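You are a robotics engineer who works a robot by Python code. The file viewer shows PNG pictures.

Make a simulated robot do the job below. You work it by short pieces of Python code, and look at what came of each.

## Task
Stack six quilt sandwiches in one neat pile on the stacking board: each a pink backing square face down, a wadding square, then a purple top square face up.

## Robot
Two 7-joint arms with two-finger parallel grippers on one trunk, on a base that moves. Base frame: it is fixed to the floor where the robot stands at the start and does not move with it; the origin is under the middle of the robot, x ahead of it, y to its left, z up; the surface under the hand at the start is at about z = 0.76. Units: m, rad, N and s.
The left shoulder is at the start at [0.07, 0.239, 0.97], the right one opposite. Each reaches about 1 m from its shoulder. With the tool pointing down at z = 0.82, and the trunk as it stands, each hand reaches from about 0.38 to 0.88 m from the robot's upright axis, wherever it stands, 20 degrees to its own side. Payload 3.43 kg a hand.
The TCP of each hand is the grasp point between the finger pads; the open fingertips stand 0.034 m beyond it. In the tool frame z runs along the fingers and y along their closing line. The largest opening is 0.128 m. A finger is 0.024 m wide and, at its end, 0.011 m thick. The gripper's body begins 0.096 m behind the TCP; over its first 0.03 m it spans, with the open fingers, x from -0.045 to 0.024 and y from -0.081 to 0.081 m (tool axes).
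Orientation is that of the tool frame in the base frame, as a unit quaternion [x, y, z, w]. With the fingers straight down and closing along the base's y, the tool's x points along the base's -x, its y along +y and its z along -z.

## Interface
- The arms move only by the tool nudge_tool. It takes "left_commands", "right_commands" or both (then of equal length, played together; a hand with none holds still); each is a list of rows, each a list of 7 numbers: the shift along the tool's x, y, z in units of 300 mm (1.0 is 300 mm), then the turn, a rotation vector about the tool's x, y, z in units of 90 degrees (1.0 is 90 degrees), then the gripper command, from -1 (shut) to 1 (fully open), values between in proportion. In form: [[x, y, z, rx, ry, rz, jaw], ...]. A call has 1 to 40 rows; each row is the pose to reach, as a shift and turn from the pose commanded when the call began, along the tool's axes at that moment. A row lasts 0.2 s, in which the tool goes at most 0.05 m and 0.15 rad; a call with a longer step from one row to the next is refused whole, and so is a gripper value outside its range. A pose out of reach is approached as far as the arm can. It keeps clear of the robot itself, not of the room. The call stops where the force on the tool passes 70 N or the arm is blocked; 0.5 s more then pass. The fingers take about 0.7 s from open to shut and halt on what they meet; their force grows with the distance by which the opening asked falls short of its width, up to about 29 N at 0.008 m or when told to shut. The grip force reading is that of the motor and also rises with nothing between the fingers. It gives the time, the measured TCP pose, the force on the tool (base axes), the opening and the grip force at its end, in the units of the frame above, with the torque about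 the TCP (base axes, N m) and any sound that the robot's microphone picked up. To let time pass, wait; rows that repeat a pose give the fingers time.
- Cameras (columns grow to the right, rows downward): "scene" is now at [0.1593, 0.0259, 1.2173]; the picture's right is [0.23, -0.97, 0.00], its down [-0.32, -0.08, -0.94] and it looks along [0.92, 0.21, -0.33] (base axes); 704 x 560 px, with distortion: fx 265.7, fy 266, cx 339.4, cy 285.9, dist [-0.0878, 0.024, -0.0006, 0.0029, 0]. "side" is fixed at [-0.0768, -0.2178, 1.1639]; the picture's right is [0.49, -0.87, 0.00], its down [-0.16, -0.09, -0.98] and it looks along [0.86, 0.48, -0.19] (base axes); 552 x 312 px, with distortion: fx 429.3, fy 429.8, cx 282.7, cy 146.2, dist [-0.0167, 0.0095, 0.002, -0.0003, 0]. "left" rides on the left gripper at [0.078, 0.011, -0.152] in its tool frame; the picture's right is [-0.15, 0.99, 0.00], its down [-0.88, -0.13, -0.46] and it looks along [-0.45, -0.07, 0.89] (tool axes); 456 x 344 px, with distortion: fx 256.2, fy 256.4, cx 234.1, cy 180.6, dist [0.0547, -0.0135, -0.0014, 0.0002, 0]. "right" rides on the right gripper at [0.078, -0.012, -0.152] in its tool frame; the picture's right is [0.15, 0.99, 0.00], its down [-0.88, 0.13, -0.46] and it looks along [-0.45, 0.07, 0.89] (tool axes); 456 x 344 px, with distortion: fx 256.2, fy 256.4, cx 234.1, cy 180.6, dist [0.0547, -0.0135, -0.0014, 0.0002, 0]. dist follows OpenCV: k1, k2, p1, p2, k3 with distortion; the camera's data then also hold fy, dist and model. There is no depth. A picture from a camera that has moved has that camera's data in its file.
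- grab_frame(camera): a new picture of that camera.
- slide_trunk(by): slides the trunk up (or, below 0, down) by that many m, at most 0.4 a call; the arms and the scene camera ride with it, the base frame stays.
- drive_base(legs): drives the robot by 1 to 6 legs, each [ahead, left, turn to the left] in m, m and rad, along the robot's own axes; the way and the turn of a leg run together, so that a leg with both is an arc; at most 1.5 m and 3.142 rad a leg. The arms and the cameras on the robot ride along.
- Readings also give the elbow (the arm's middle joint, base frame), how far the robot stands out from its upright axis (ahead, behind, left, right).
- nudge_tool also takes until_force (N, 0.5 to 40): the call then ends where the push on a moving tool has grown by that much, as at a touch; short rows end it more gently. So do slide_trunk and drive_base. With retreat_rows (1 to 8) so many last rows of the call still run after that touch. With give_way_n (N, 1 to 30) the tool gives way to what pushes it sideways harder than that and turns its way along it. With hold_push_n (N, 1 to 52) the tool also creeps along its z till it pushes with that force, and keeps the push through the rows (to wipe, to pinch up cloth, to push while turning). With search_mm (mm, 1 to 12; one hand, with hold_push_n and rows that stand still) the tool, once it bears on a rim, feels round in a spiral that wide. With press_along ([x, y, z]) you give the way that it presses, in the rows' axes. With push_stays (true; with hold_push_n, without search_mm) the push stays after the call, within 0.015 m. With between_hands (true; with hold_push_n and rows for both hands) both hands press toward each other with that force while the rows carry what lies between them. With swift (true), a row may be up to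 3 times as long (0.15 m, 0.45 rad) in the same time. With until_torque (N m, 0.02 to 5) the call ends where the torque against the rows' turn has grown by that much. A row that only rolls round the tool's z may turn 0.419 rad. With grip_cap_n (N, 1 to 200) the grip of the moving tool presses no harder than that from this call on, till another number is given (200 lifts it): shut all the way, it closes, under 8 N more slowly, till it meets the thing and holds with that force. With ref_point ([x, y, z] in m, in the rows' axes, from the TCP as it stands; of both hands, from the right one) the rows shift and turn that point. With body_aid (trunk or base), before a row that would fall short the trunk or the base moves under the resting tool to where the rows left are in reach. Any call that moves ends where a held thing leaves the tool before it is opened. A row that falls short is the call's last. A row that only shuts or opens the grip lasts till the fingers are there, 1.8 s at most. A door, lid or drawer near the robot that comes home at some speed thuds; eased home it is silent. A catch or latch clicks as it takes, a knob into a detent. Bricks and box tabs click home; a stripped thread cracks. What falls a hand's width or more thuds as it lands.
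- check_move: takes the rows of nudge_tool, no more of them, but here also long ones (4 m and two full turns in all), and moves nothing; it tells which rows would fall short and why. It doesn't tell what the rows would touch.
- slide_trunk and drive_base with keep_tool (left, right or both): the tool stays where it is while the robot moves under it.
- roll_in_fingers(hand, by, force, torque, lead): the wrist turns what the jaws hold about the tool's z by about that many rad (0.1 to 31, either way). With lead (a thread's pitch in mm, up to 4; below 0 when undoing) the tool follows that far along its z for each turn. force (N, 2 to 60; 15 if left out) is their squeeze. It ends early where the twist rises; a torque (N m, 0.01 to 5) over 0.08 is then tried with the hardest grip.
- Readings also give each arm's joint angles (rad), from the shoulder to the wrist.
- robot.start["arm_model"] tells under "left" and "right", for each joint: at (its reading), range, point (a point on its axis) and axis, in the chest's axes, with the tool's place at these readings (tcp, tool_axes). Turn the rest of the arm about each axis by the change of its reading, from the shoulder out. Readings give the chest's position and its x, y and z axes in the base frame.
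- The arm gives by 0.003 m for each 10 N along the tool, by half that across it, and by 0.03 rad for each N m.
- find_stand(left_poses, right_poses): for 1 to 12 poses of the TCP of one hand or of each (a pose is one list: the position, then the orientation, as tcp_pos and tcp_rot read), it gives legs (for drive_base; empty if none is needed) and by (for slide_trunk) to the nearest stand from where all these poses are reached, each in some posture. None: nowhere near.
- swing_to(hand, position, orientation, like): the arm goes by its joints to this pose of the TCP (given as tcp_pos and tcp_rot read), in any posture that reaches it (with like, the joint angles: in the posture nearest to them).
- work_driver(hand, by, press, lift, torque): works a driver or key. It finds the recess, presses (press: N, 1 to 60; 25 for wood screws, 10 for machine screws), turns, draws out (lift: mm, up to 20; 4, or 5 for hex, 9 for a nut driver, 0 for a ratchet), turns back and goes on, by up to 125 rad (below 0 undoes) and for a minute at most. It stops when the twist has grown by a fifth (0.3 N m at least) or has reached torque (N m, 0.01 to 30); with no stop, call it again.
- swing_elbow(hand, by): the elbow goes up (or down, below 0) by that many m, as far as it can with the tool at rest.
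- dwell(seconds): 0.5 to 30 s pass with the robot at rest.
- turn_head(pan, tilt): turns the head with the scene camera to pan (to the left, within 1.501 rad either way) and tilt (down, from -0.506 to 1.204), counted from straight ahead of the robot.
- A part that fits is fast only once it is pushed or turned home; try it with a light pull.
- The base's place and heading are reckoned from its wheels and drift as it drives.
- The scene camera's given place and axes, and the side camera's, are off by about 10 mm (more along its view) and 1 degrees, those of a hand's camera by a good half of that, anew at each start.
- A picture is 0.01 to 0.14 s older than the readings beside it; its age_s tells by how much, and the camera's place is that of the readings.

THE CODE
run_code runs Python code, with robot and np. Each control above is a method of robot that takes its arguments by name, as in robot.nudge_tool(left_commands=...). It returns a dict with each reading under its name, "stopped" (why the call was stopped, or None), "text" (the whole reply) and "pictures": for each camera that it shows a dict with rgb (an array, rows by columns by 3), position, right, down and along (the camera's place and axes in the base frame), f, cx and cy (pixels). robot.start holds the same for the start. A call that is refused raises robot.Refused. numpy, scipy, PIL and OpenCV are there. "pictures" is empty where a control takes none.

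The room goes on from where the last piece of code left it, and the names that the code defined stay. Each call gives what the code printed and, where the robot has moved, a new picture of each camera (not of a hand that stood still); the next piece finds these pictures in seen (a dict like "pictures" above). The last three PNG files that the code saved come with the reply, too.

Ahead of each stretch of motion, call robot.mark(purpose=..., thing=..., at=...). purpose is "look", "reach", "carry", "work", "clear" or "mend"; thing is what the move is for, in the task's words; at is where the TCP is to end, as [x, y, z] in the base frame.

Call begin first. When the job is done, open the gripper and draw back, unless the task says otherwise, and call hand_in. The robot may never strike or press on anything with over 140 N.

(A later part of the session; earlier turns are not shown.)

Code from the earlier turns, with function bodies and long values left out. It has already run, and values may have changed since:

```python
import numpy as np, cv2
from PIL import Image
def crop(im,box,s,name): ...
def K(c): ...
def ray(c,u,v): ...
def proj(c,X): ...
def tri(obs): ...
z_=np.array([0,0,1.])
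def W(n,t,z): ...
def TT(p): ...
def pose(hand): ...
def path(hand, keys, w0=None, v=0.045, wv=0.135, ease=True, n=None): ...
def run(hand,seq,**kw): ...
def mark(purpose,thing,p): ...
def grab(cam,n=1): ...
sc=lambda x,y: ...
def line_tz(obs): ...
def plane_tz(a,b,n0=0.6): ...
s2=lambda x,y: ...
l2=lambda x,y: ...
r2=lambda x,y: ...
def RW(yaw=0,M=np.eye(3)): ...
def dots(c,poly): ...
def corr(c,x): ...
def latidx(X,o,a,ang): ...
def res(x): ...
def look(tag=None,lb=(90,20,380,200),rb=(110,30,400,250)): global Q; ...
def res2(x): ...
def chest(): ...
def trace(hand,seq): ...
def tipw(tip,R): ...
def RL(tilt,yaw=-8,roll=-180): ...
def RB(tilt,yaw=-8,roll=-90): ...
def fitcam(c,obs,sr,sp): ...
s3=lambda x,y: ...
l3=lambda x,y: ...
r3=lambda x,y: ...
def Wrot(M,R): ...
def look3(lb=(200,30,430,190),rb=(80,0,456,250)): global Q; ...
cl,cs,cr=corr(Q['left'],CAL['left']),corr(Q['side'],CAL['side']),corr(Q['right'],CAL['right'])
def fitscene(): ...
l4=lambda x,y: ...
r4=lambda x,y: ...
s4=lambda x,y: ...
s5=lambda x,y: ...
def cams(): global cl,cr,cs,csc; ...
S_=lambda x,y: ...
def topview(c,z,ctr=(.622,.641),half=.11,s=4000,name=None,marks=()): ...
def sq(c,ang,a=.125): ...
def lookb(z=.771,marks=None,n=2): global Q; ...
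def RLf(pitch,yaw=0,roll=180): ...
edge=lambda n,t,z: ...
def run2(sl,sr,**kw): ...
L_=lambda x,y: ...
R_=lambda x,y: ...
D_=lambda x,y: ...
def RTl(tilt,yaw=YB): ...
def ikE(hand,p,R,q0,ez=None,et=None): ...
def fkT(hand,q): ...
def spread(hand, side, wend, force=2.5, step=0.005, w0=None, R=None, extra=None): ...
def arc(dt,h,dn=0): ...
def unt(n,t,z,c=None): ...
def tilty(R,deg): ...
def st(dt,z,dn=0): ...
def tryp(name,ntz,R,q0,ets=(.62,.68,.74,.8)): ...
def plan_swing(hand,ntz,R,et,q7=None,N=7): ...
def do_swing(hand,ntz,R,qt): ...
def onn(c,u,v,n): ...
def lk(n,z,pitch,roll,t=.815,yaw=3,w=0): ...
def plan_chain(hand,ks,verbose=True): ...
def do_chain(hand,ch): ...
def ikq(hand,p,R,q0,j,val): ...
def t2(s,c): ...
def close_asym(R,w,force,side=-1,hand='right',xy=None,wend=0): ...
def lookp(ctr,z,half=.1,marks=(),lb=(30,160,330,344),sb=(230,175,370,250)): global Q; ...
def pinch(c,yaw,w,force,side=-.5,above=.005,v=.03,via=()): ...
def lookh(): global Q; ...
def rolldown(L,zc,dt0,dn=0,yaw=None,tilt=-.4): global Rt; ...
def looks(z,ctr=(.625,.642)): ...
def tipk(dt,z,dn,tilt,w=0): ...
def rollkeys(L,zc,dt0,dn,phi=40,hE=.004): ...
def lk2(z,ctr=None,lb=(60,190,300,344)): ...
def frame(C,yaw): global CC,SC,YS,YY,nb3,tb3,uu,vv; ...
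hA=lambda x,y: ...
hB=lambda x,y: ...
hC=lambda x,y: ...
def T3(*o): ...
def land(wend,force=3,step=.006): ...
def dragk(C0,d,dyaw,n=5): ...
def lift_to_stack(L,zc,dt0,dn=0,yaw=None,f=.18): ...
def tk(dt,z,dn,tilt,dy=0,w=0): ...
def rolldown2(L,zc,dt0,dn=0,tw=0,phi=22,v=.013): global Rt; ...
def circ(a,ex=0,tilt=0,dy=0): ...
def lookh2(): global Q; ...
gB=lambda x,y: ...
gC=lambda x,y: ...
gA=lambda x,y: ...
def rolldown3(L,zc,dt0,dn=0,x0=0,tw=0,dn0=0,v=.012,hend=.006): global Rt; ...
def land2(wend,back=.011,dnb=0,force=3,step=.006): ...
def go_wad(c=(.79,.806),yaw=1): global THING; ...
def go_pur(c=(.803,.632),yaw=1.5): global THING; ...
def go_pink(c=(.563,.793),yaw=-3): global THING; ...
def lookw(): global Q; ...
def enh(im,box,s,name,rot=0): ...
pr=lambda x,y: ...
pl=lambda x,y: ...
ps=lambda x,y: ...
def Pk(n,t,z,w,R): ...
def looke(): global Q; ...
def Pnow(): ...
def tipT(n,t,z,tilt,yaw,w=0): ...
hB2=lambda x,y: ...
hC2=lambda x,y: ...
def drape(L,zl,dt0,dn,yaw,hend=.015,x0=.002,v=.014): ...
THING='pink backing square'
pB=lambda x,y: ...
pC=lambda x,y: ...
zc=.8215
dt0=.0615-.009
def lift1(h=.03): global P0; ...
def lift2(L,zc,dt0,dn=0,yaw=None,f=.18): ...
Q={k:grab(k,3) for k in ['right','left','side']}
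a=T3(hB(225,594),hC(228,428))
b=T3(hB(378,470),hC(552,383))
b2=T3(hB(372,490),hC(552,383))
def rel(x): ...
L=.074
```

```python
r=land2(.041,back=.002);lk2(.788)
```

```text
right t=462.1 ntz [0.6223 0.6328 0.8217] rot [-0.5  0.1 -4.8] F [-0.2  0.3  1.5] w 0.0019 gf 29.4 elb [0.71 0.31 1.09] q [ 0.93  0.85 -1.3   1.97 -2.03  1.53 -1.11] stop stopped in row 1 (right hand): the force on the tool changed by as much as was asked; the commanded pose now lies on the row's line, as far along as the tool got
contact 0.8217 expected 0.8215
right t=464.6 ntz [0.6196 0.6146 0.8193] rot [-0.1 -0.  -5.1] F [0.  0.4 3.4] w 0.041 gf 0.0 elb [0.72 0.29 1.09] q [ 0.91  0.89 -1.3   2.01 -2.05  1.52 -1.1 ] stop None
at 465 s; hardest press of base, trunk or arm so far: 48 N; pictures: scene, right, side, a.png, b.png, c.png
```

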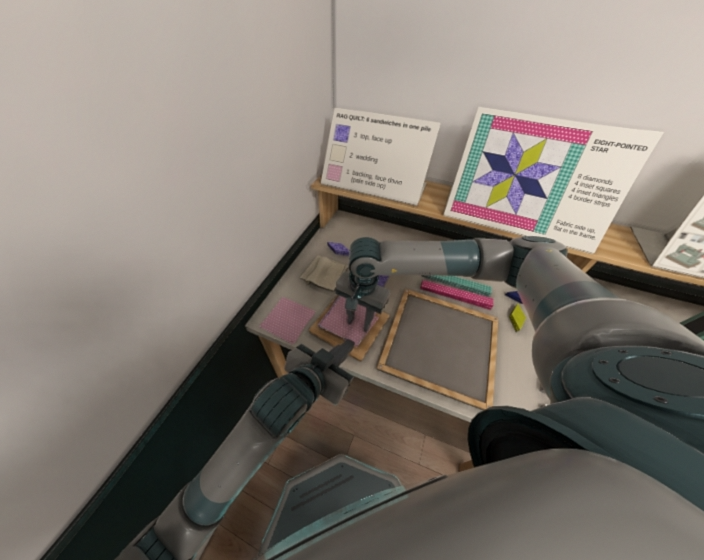

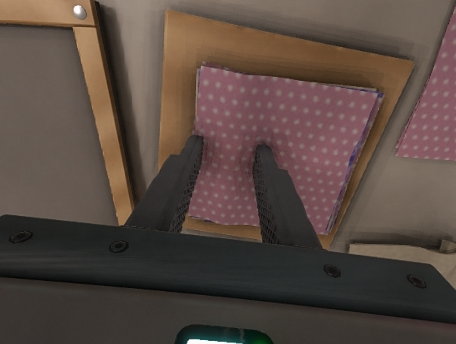

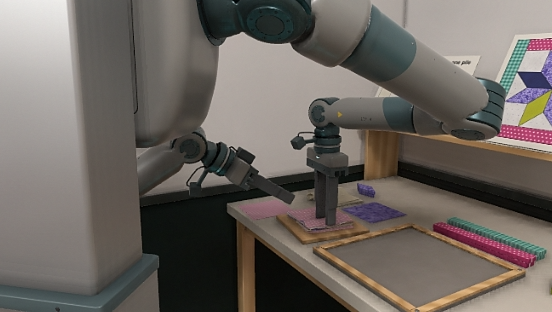

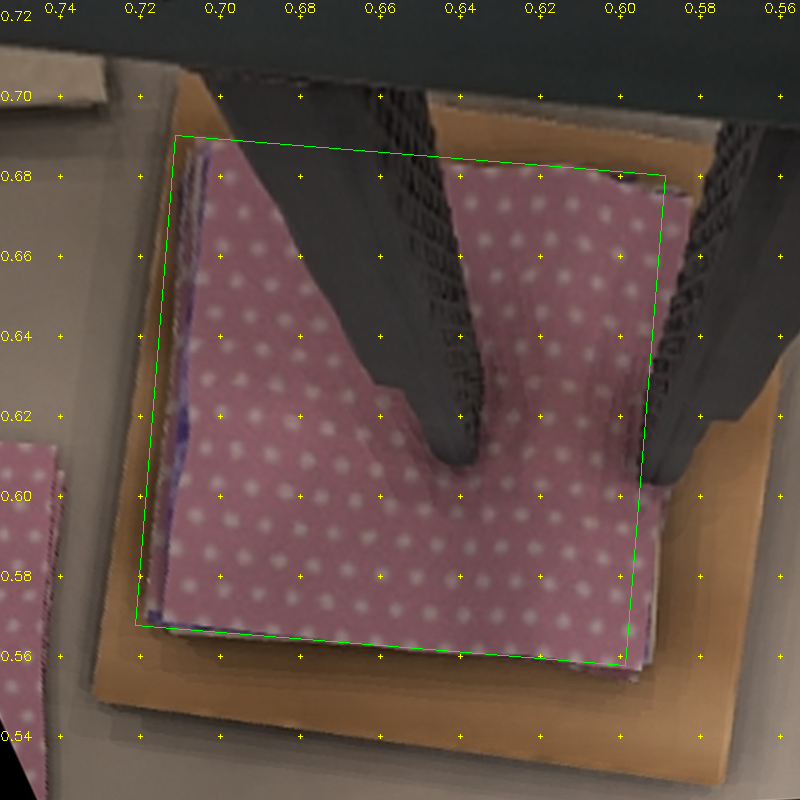

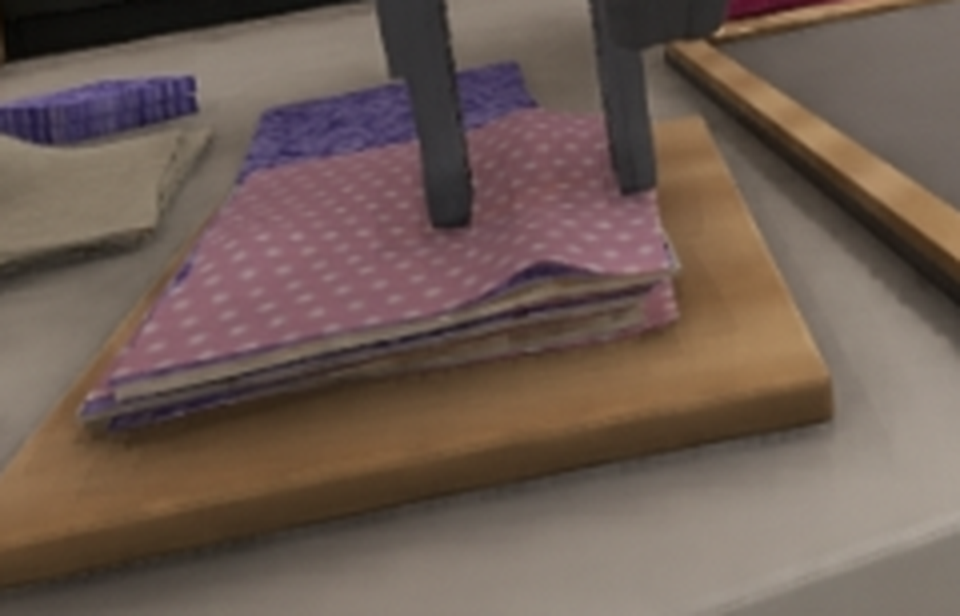

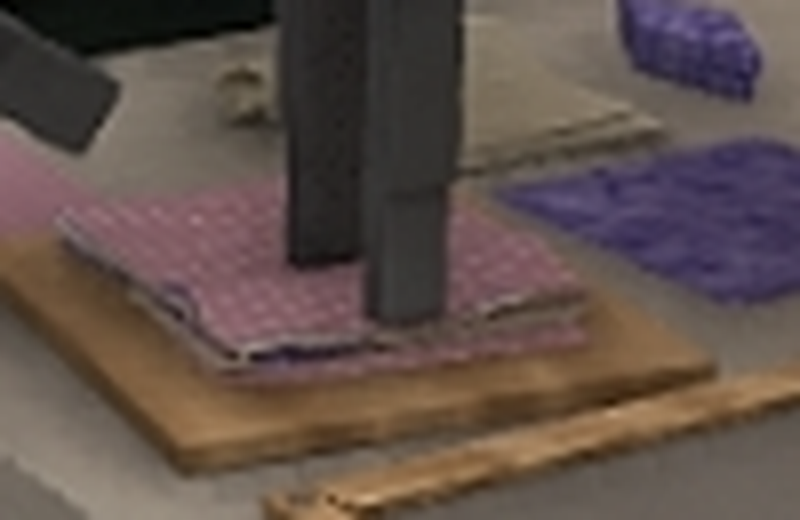

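```python
go_wad(c=(.772,.792),yaw=0)
lookp((.78,.805),.768,lb=(0,170,300,344))
crop(Q['side']['rgb'],(300,170,370,212),16,'c.png')
```

```text
right t=467.0 ntz [0.7736 0.794  0.8482] rot [-0.3  0.3  0.3] F [-0.3 -0.3 -0.6] w 0.0482 gf 0.0 elb [0.7  0.46 1.12] q [ 1.16  0.53 -1.27  1.14 -1.92  1.5  -1.7 ] stop None
at 467 s; hardest press of base, trunk or arm so far: 48 N; pictures: scene, right, side, a.png, b.png, c.png
```

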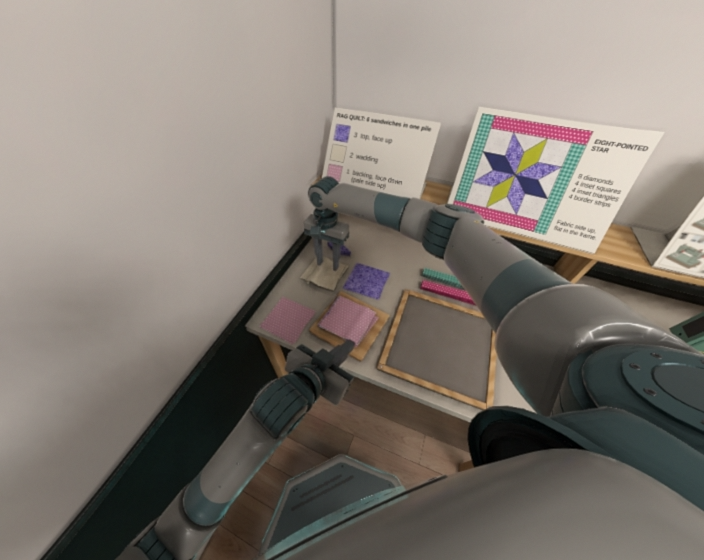

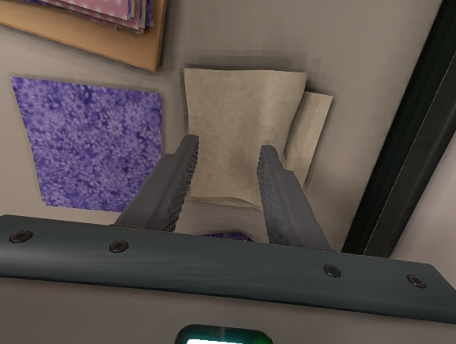

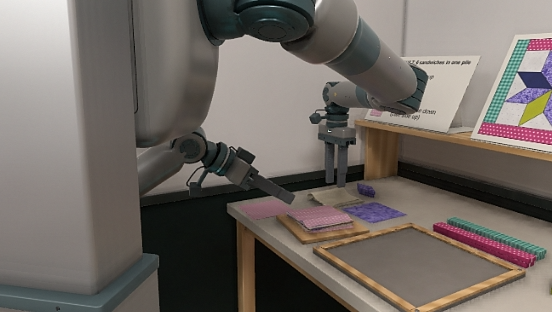

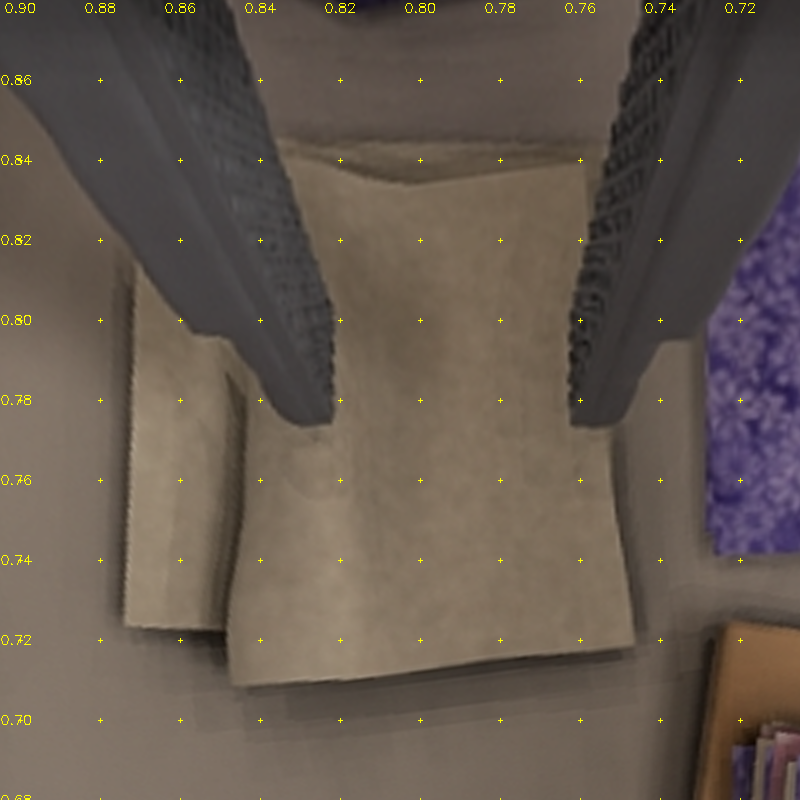

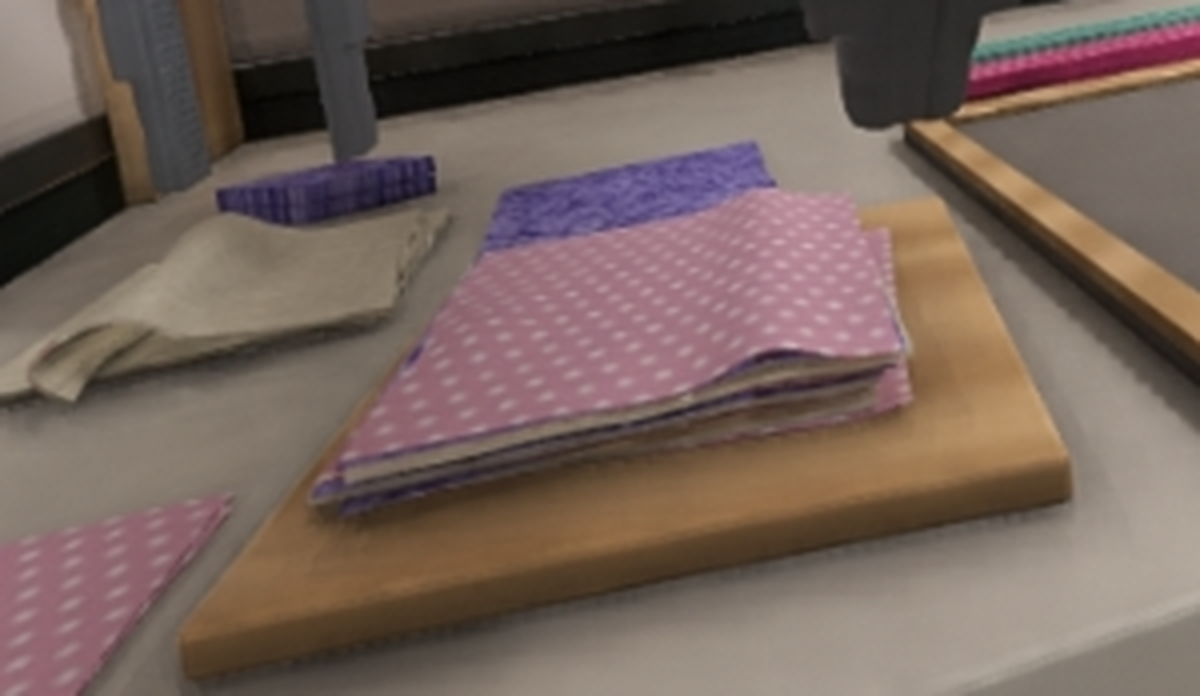

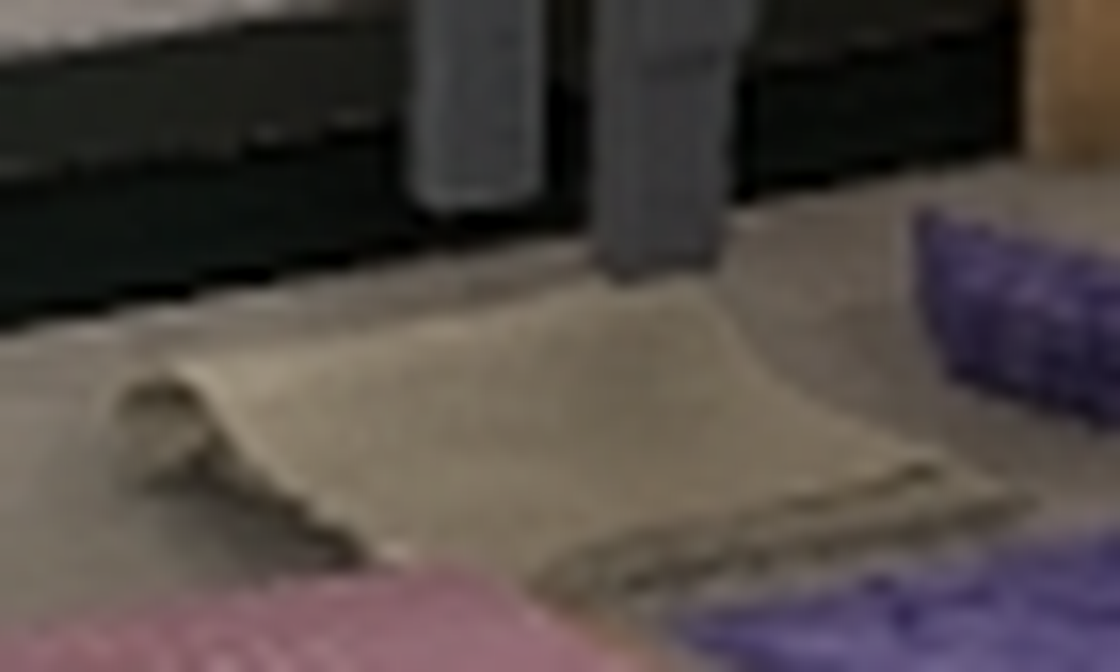

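```python
def pinchw(c,yaw,w,force,side=-.5,wend=.022,above=.005,v=.03,touch=1.2):
    pe=W(*c);R=RW(yaw);mark('reach',THING,pe)
    r=run('right',path('right',[(pe+z_*.02,R,w),(pe+z_*above,R,w)],v=v))
    r=run('right',[(pe-z_*.006,R,w)],until_force=touch)
    assert r['stopped'] and 'force on the tool changed' in r['stopped']
    p0,_=pose('right');p0=np.r_[pe[:2],p0[2]];y=R[:,1]
    n=int(np.ceil((w-wend)/.0055));ws=list(np.linspace(w,wend,n+1))
    sh=[-side*(w-x)/2 for x in ws];sh=sh[1:]+sh[-1:]
    return run('right',[(p0+y*s,R,x) for s,x in zip(sh,ws)],hold_push_n=force)
r=pinchw((.774,.788,.802),5.5,.048,1.5,wend=.022)
looke()
```

```text
right t=468.2 ntz [0.7717 0.788  0.8075] rot [-0.  -0.3  5.7] F [-0.6  0.1 -0.4] w 0.0482 gf 0.1 elb [0.69 0.46 1.1 ] q [ 1.12  0.52 -1.3   1.11 -1.94  1.43 -1.81] stop None
right t=469.3 ntz [0.772  0.787  0.8036] rot [ 0.1 -0.2  5.7] F [0.  0.4 1.4] w 0.0479 gf 0.0 elb [0.69 0.46 1.1 ] q [ 1.12  0.52 -1.3   1.09 -1.94  1.42 -1.81] stop stopped in row 1 (right hand): the force on the tool changed by as much as was asked; the commanded pose now lies on the row's line, as far along as the tool got
right t=470.8 ntz [0.774  0.7952 0.8023] rot [-0.1  0.1  5.2] F [ 0.1 -0.8  1.2] w 0.0214 gf 0.2 elb [0.69 0.47 1.1 ] q [ 1.12  0.5  -1.3   1.05 -1.94  1.42 -1.83] stop None
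at 471 s; hardest press of base, trunk or arm so far: 48 N; pictures: scene, right, side, a.png, b.png, c.png
```

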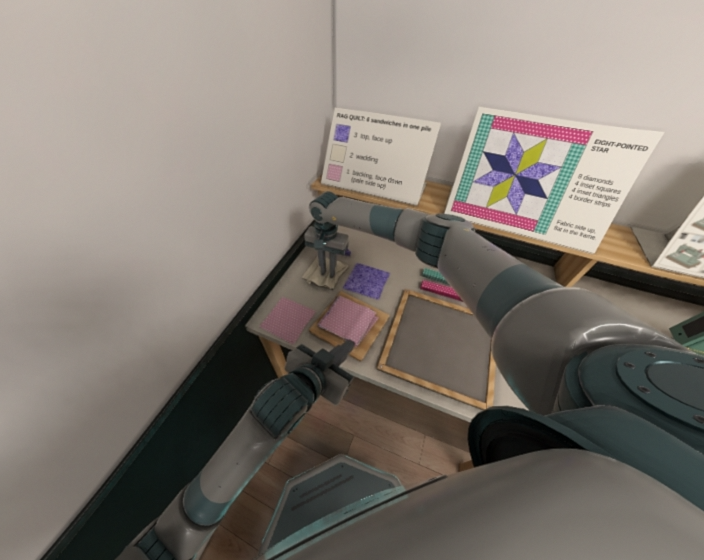

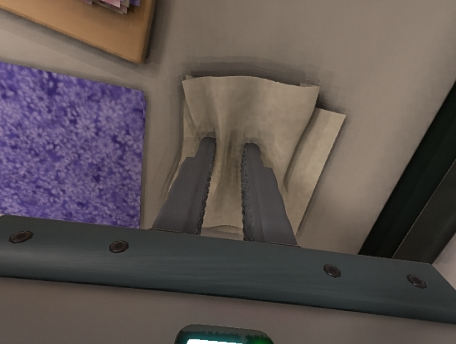

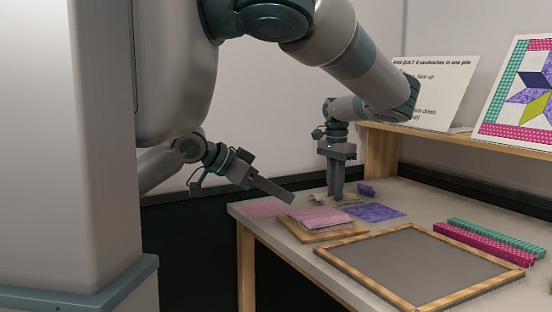

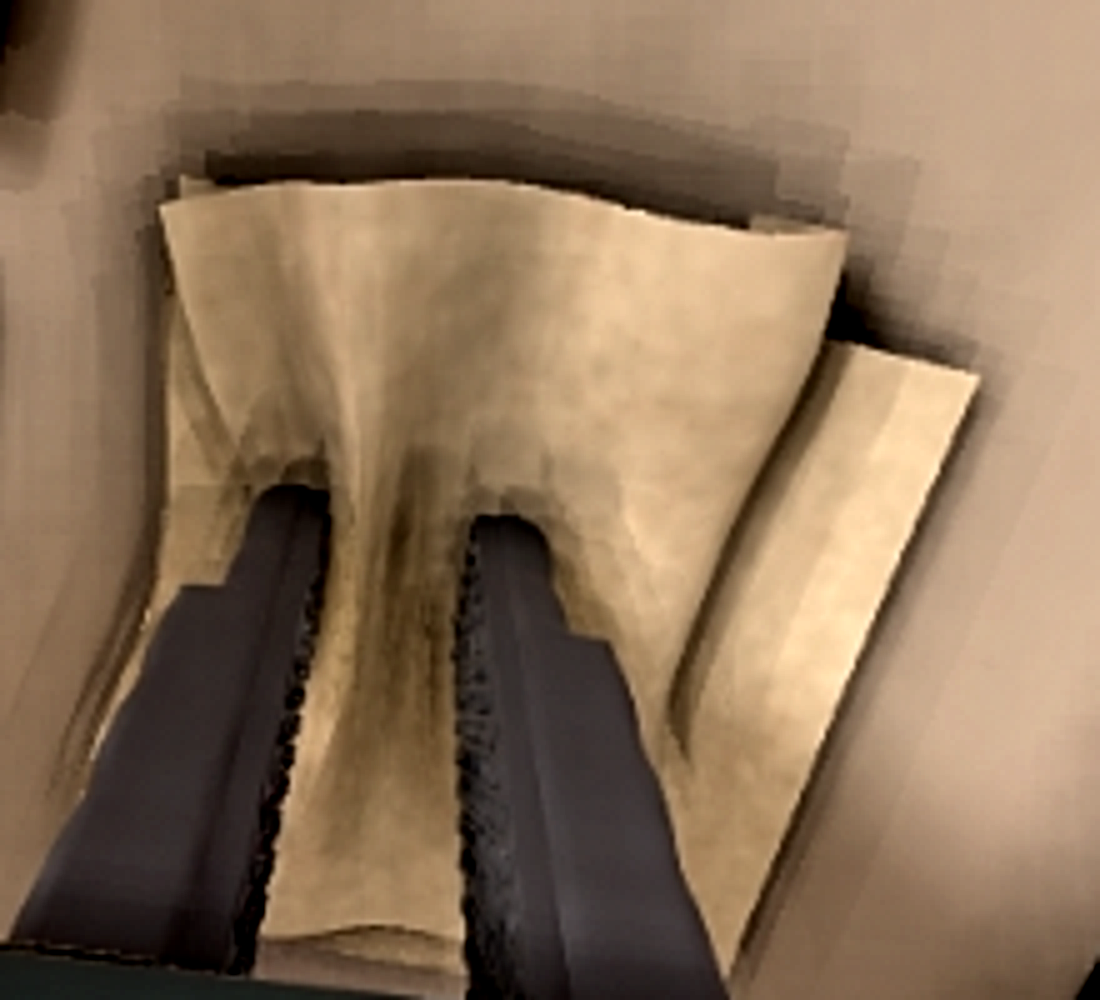

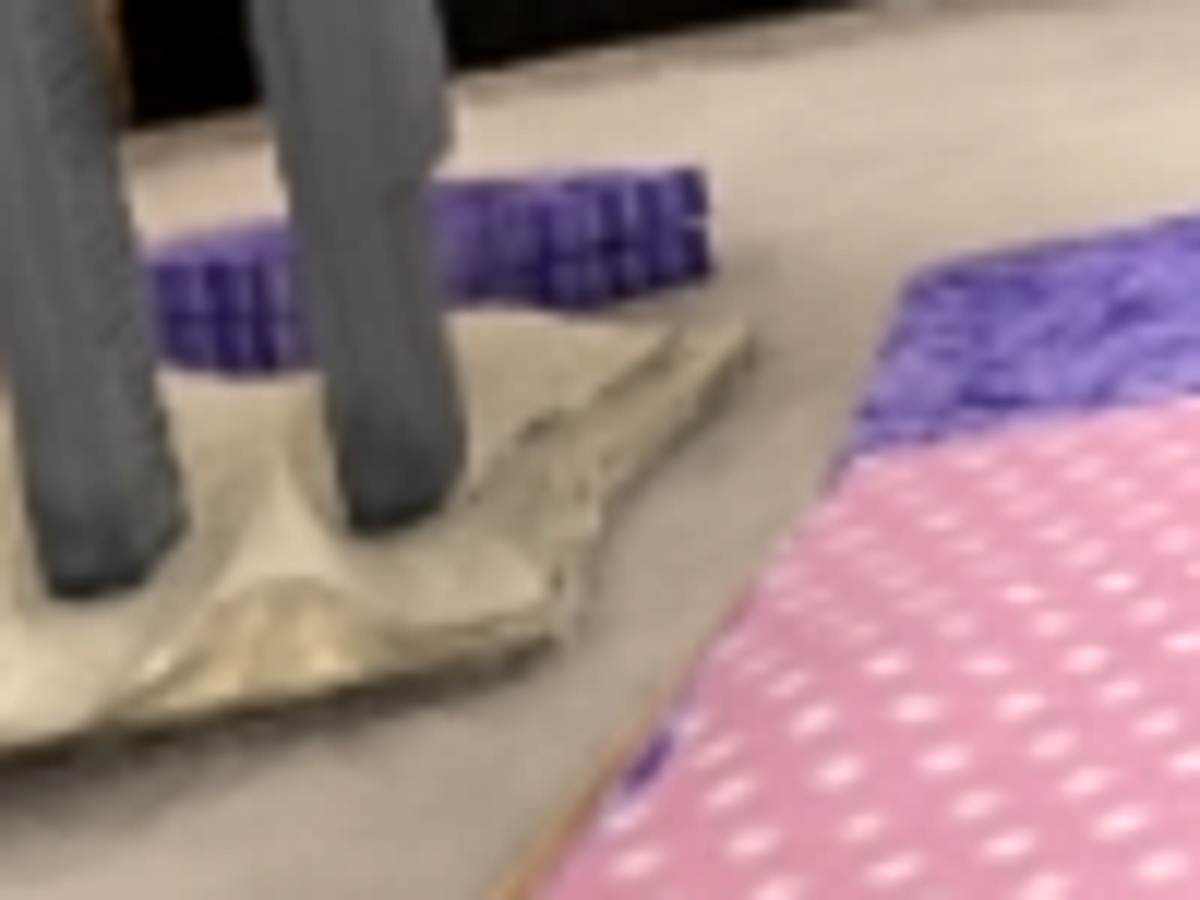

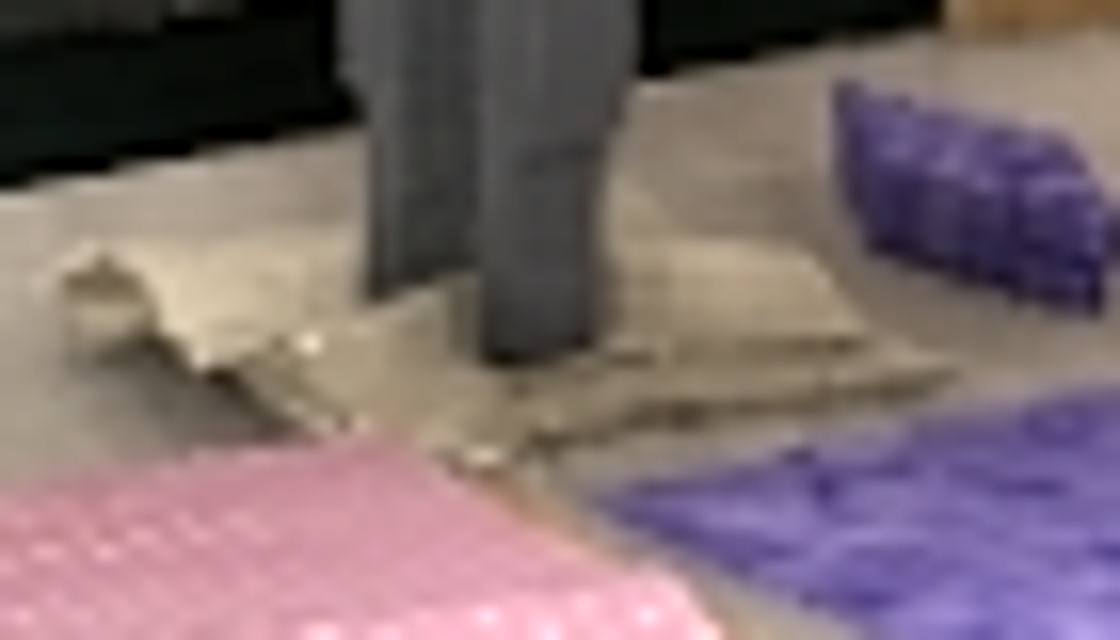

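```python
p,R=pose('right');R=RW(5.5);pe=p+z_*.005;mark('reach',THING,pe)
r=run('right',[(pe,R,.022),(pe,R,.018),(pe,R,.012),(pe,R,.006),(pe,R,0),(pe,R,0)])
looke()
```

```text
right t=472.6 ntz [0.7736 0.7953 0.8076] rot [ 0.1 -0.2  5.7] F [-0.6 -0.4 -0.7] w 0.0034 gf 29.0 elb [0.69 0.47 1.11] q [ 1.13  0.5  -1.3   1.06 -1.94  1.43 -1.83] stop None
at 473 s; hardest press of base, trunk or arm so far: 48 N; pictures: scene, right, side, a.png, b.png, c.png
```

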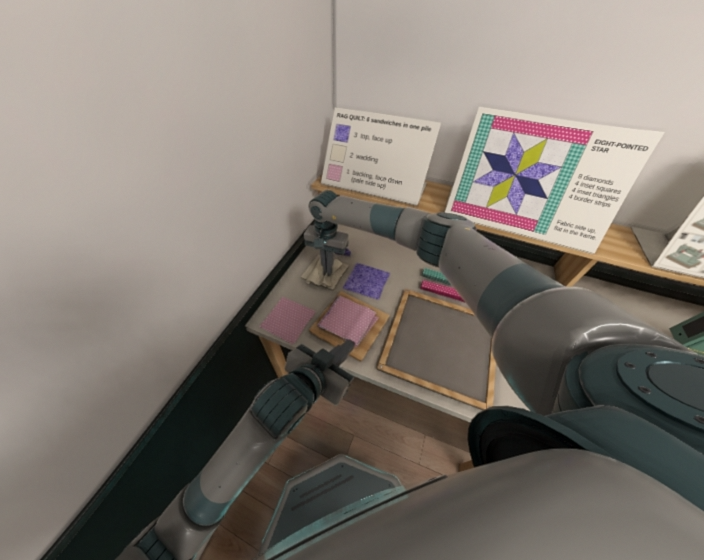

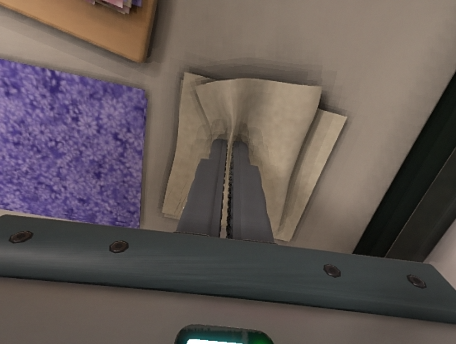

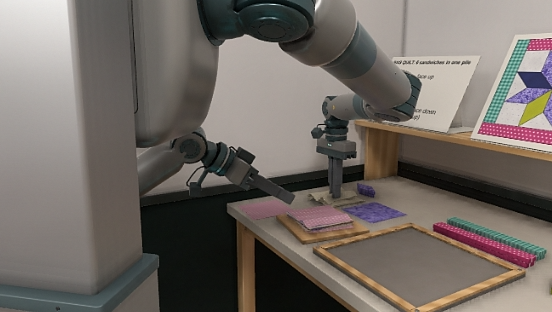

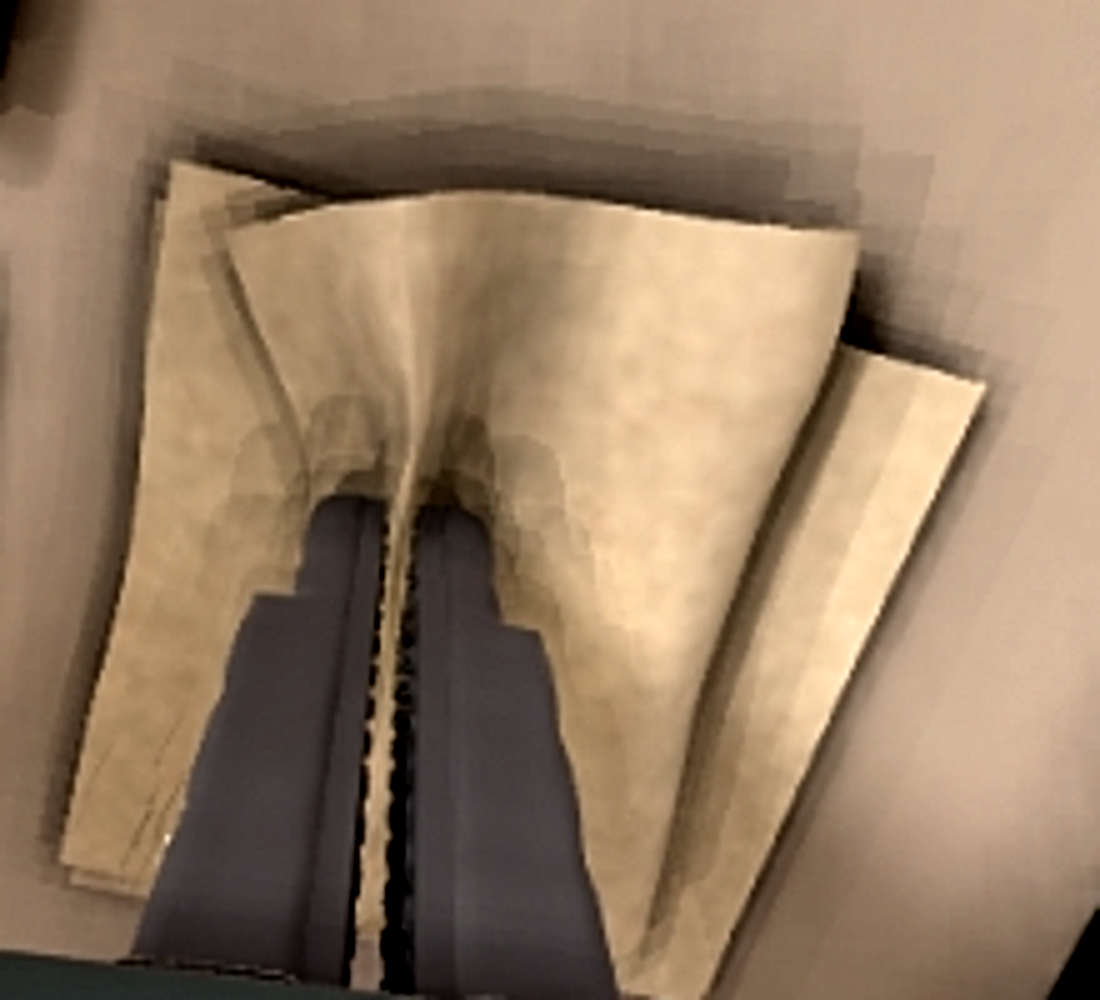

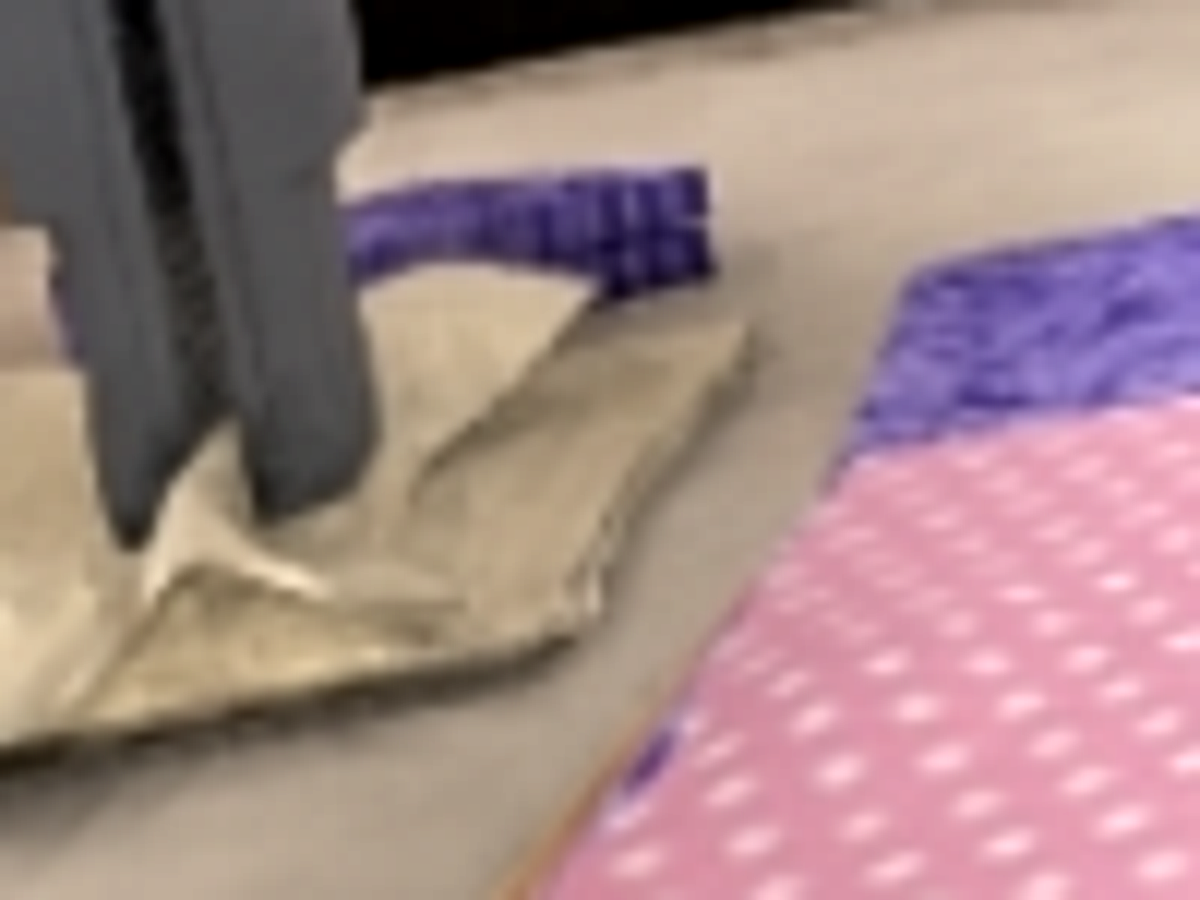

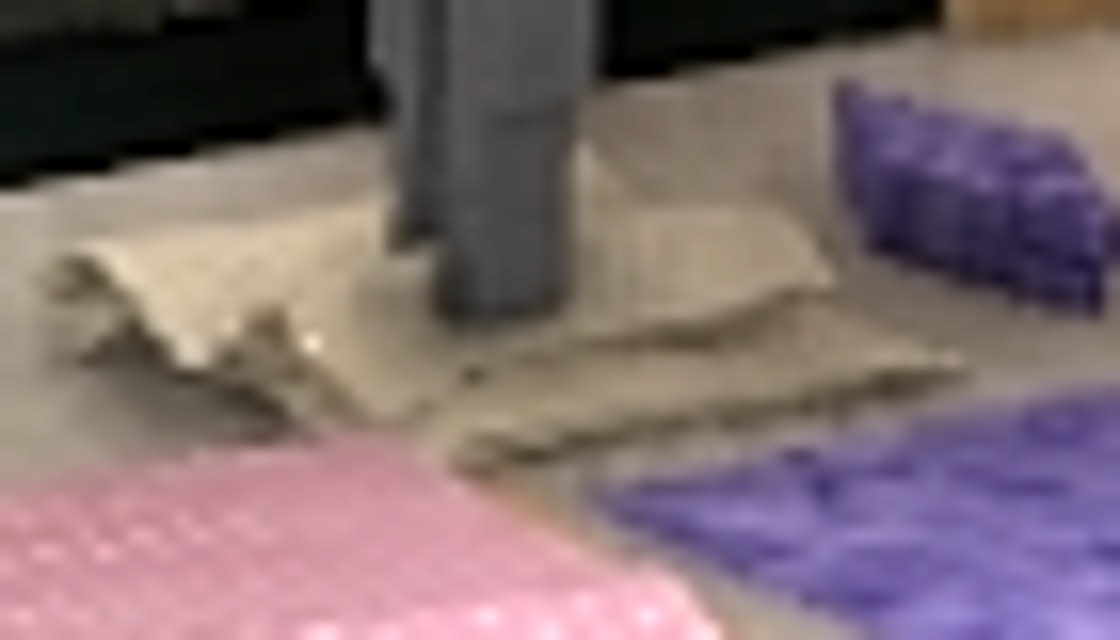

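```python
frame((.623,.650),-5.2);zc=.8243;L=.083;dt0=.0615-.009;dn=0
r=lift_to_stack(L,zc,dt0+.001,dn,YY);lookh()
```

```text
right t=475.5 ntz [0.6294 0.7033 0.9199] rot [-0.1  0.2 -5.2] F [0.3 0.2 0.5] w 0.0036 gf 28.8 elb [0.73 0.38 1.14] q [ 1.14  0.74 -1.26  1.89 -1.87  1.68 -1.09] stop None
at 476 s; hardest press of base, trunk or arm so far: 48 N; pictures: scene, right, side, a.png, b.png, c.png
```

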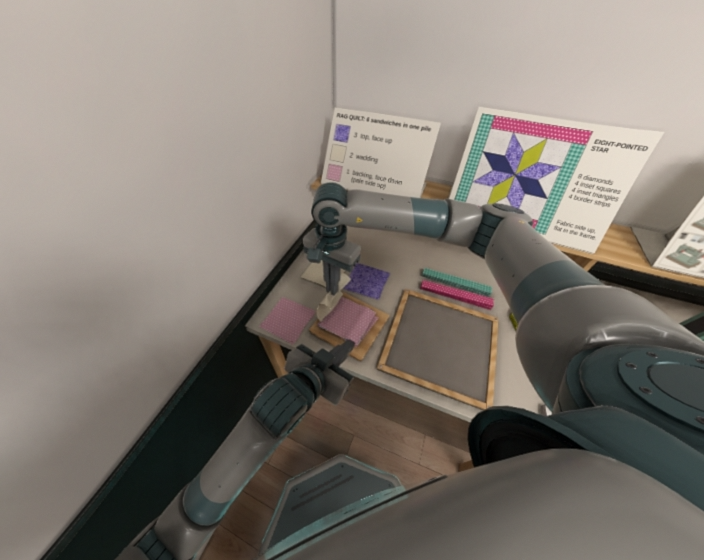

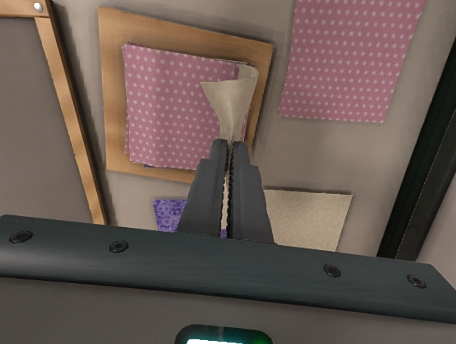

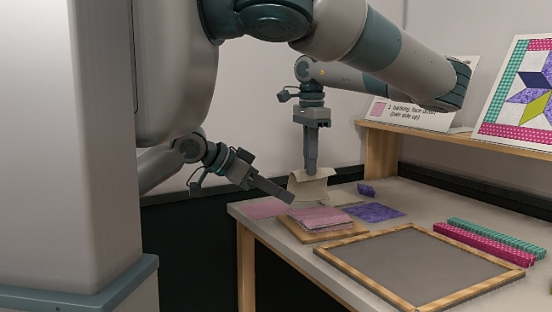

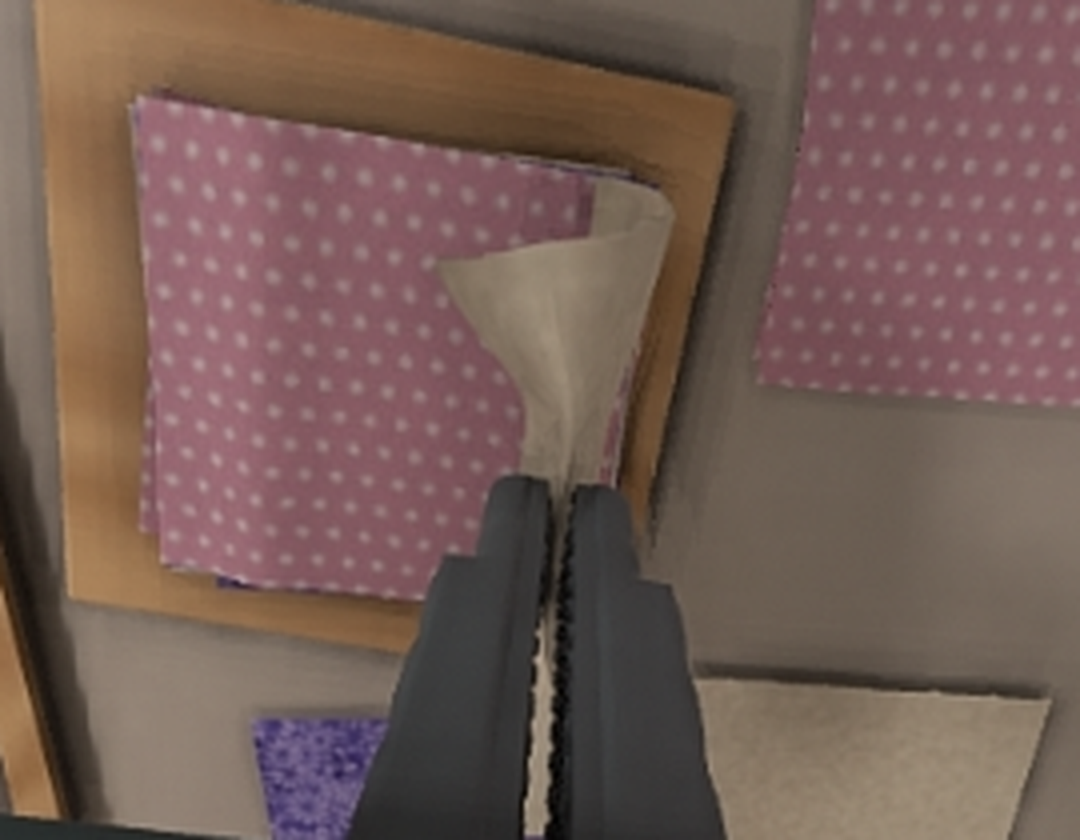

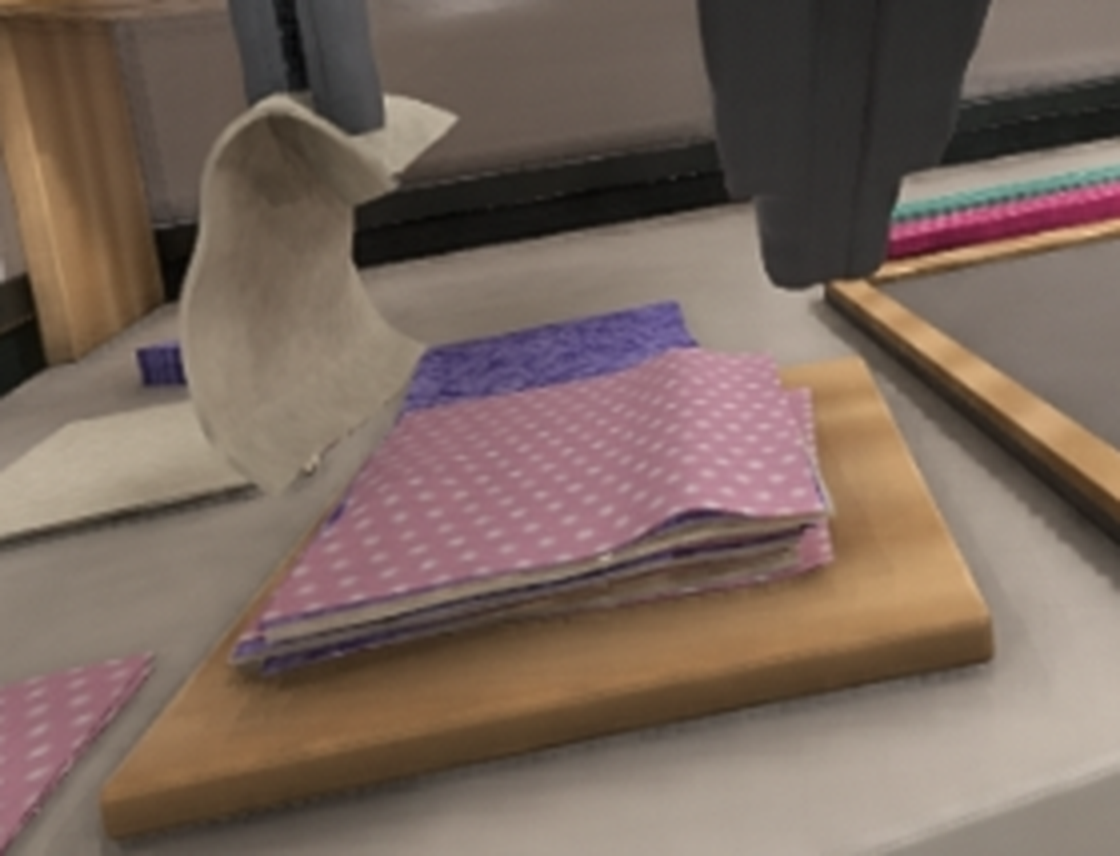

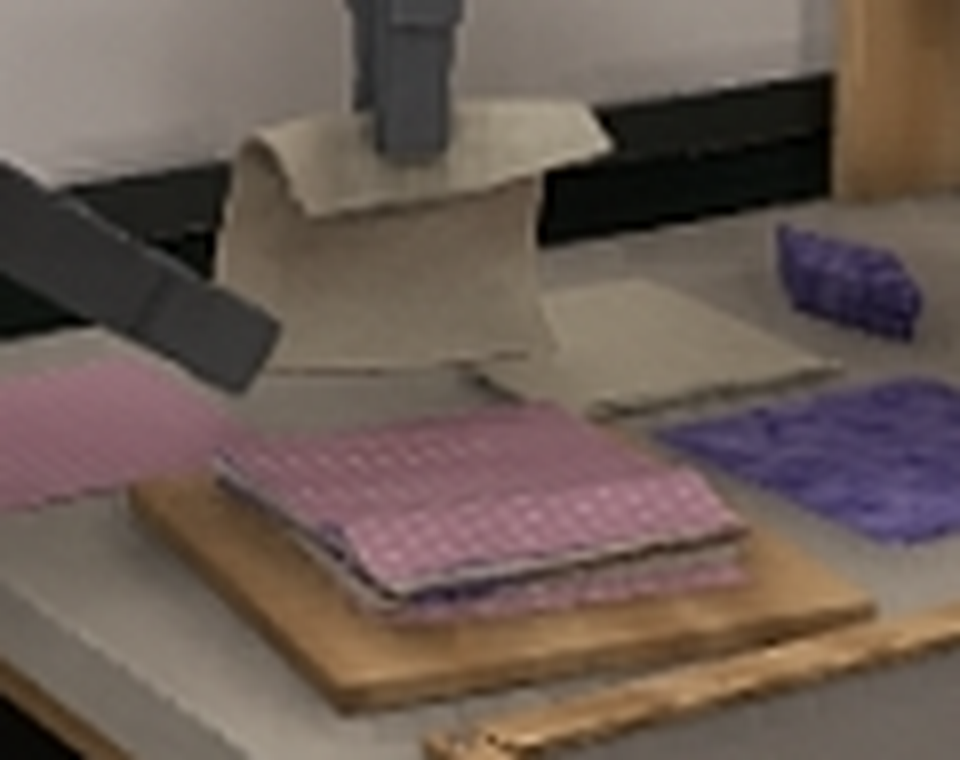

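```python
a=T3(hA(595,180),hB(275,497));b=T3(hB(428,347),hC(556,353))
print(rel(a),rel(b),'hand',rel(TT(pose('right')[0])))
print('flap');print(rel(T3(hA(437,265),hB(397,180),hC(308,215))));print(rel(T3(hB(458,118),hC(613,148))))
# near-edge profile from the left camera, on the plane of the near edge
for x,y in [(275,497),(240,470),(210,435),(192,390),(182,320),(190,260),(200,200),(215,150),(250,110),(280,97)]:
    c,u,v=hB(x,y);d=TT(ray(c,u,v));p=TT(c['position']);s=(-.058-(p-CC)@uu)/(d@uu);print((x,y),rel(p+d*s))
Q={k:grab(k,6) for k in ['right','left','side']};cams()
enh(Q['left']['rgb'],(50,140,150,270),8,'b.png',180);enh(Q['side']['rgb'],(280,160,345,215),16,'c.png')
```

```text
[0.5677 0.7088 0.8138] [0.0004, 0.0004]
[0.6861 0.6949 0.809 ] [0.0025, 0.0025]
(np.float64(-0.0604), np.float64(0.0536), np.float64(0.8138)) (np.float64(0.0588), np.float64(0.0504), np.float64(0.809)) hand (np.float64(0.0016), np.float64(0.0537), np.float64(0.9199))
flap
[0.5801 0.6778 0.8756] [0.0016, 0.0018, 0.0007]
(np.float64(-0.0453), np.float64(0.0238), np.float64(0.8756))
[0.694  0.674  0.8832] [0.0019, 0.0019]
(np.float64(0.0686), np.float64(0.0304), np.float64(0.8832))
(275, 497) (np.float64(-0.058), np.float64(0.055), np.float64(0.8129))
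(240, 470) (np.float64(-0.058), np.float64(0.0609), np.float64(0.8203))
(210, 435) (np.float64(-0.058), np.float64(0.0655), np.float64(0.8292))
(192, 390) (np.float64(-0.058), np.float64(0.0672), np.float64(0.8396))
(182, 320) (np.float64(-0.058), np.float64(0.0664), np.float64(0.8549))
(190, 260) (np.float64(-0.058), np.float64(0.0626), np.float64(0.8674))
(200, 200) (np.float64(-0.058), np.float64(0.0583), np.float64(0.8797))
(215, 150) (np.float64(-0.058), np.float64(0.0535), np.float64(0.8897))
(250, 110) (np.float64(-0.058), np.float64(0.0452), np.float64(0.8971))
(280, 97) (np.float64(-0.058), np.float64(0.0388), np.float64(0.8989))
at 481 s; hardest press of base, trunk or arm so far: 48 N; pictures: b.png, c.png
```

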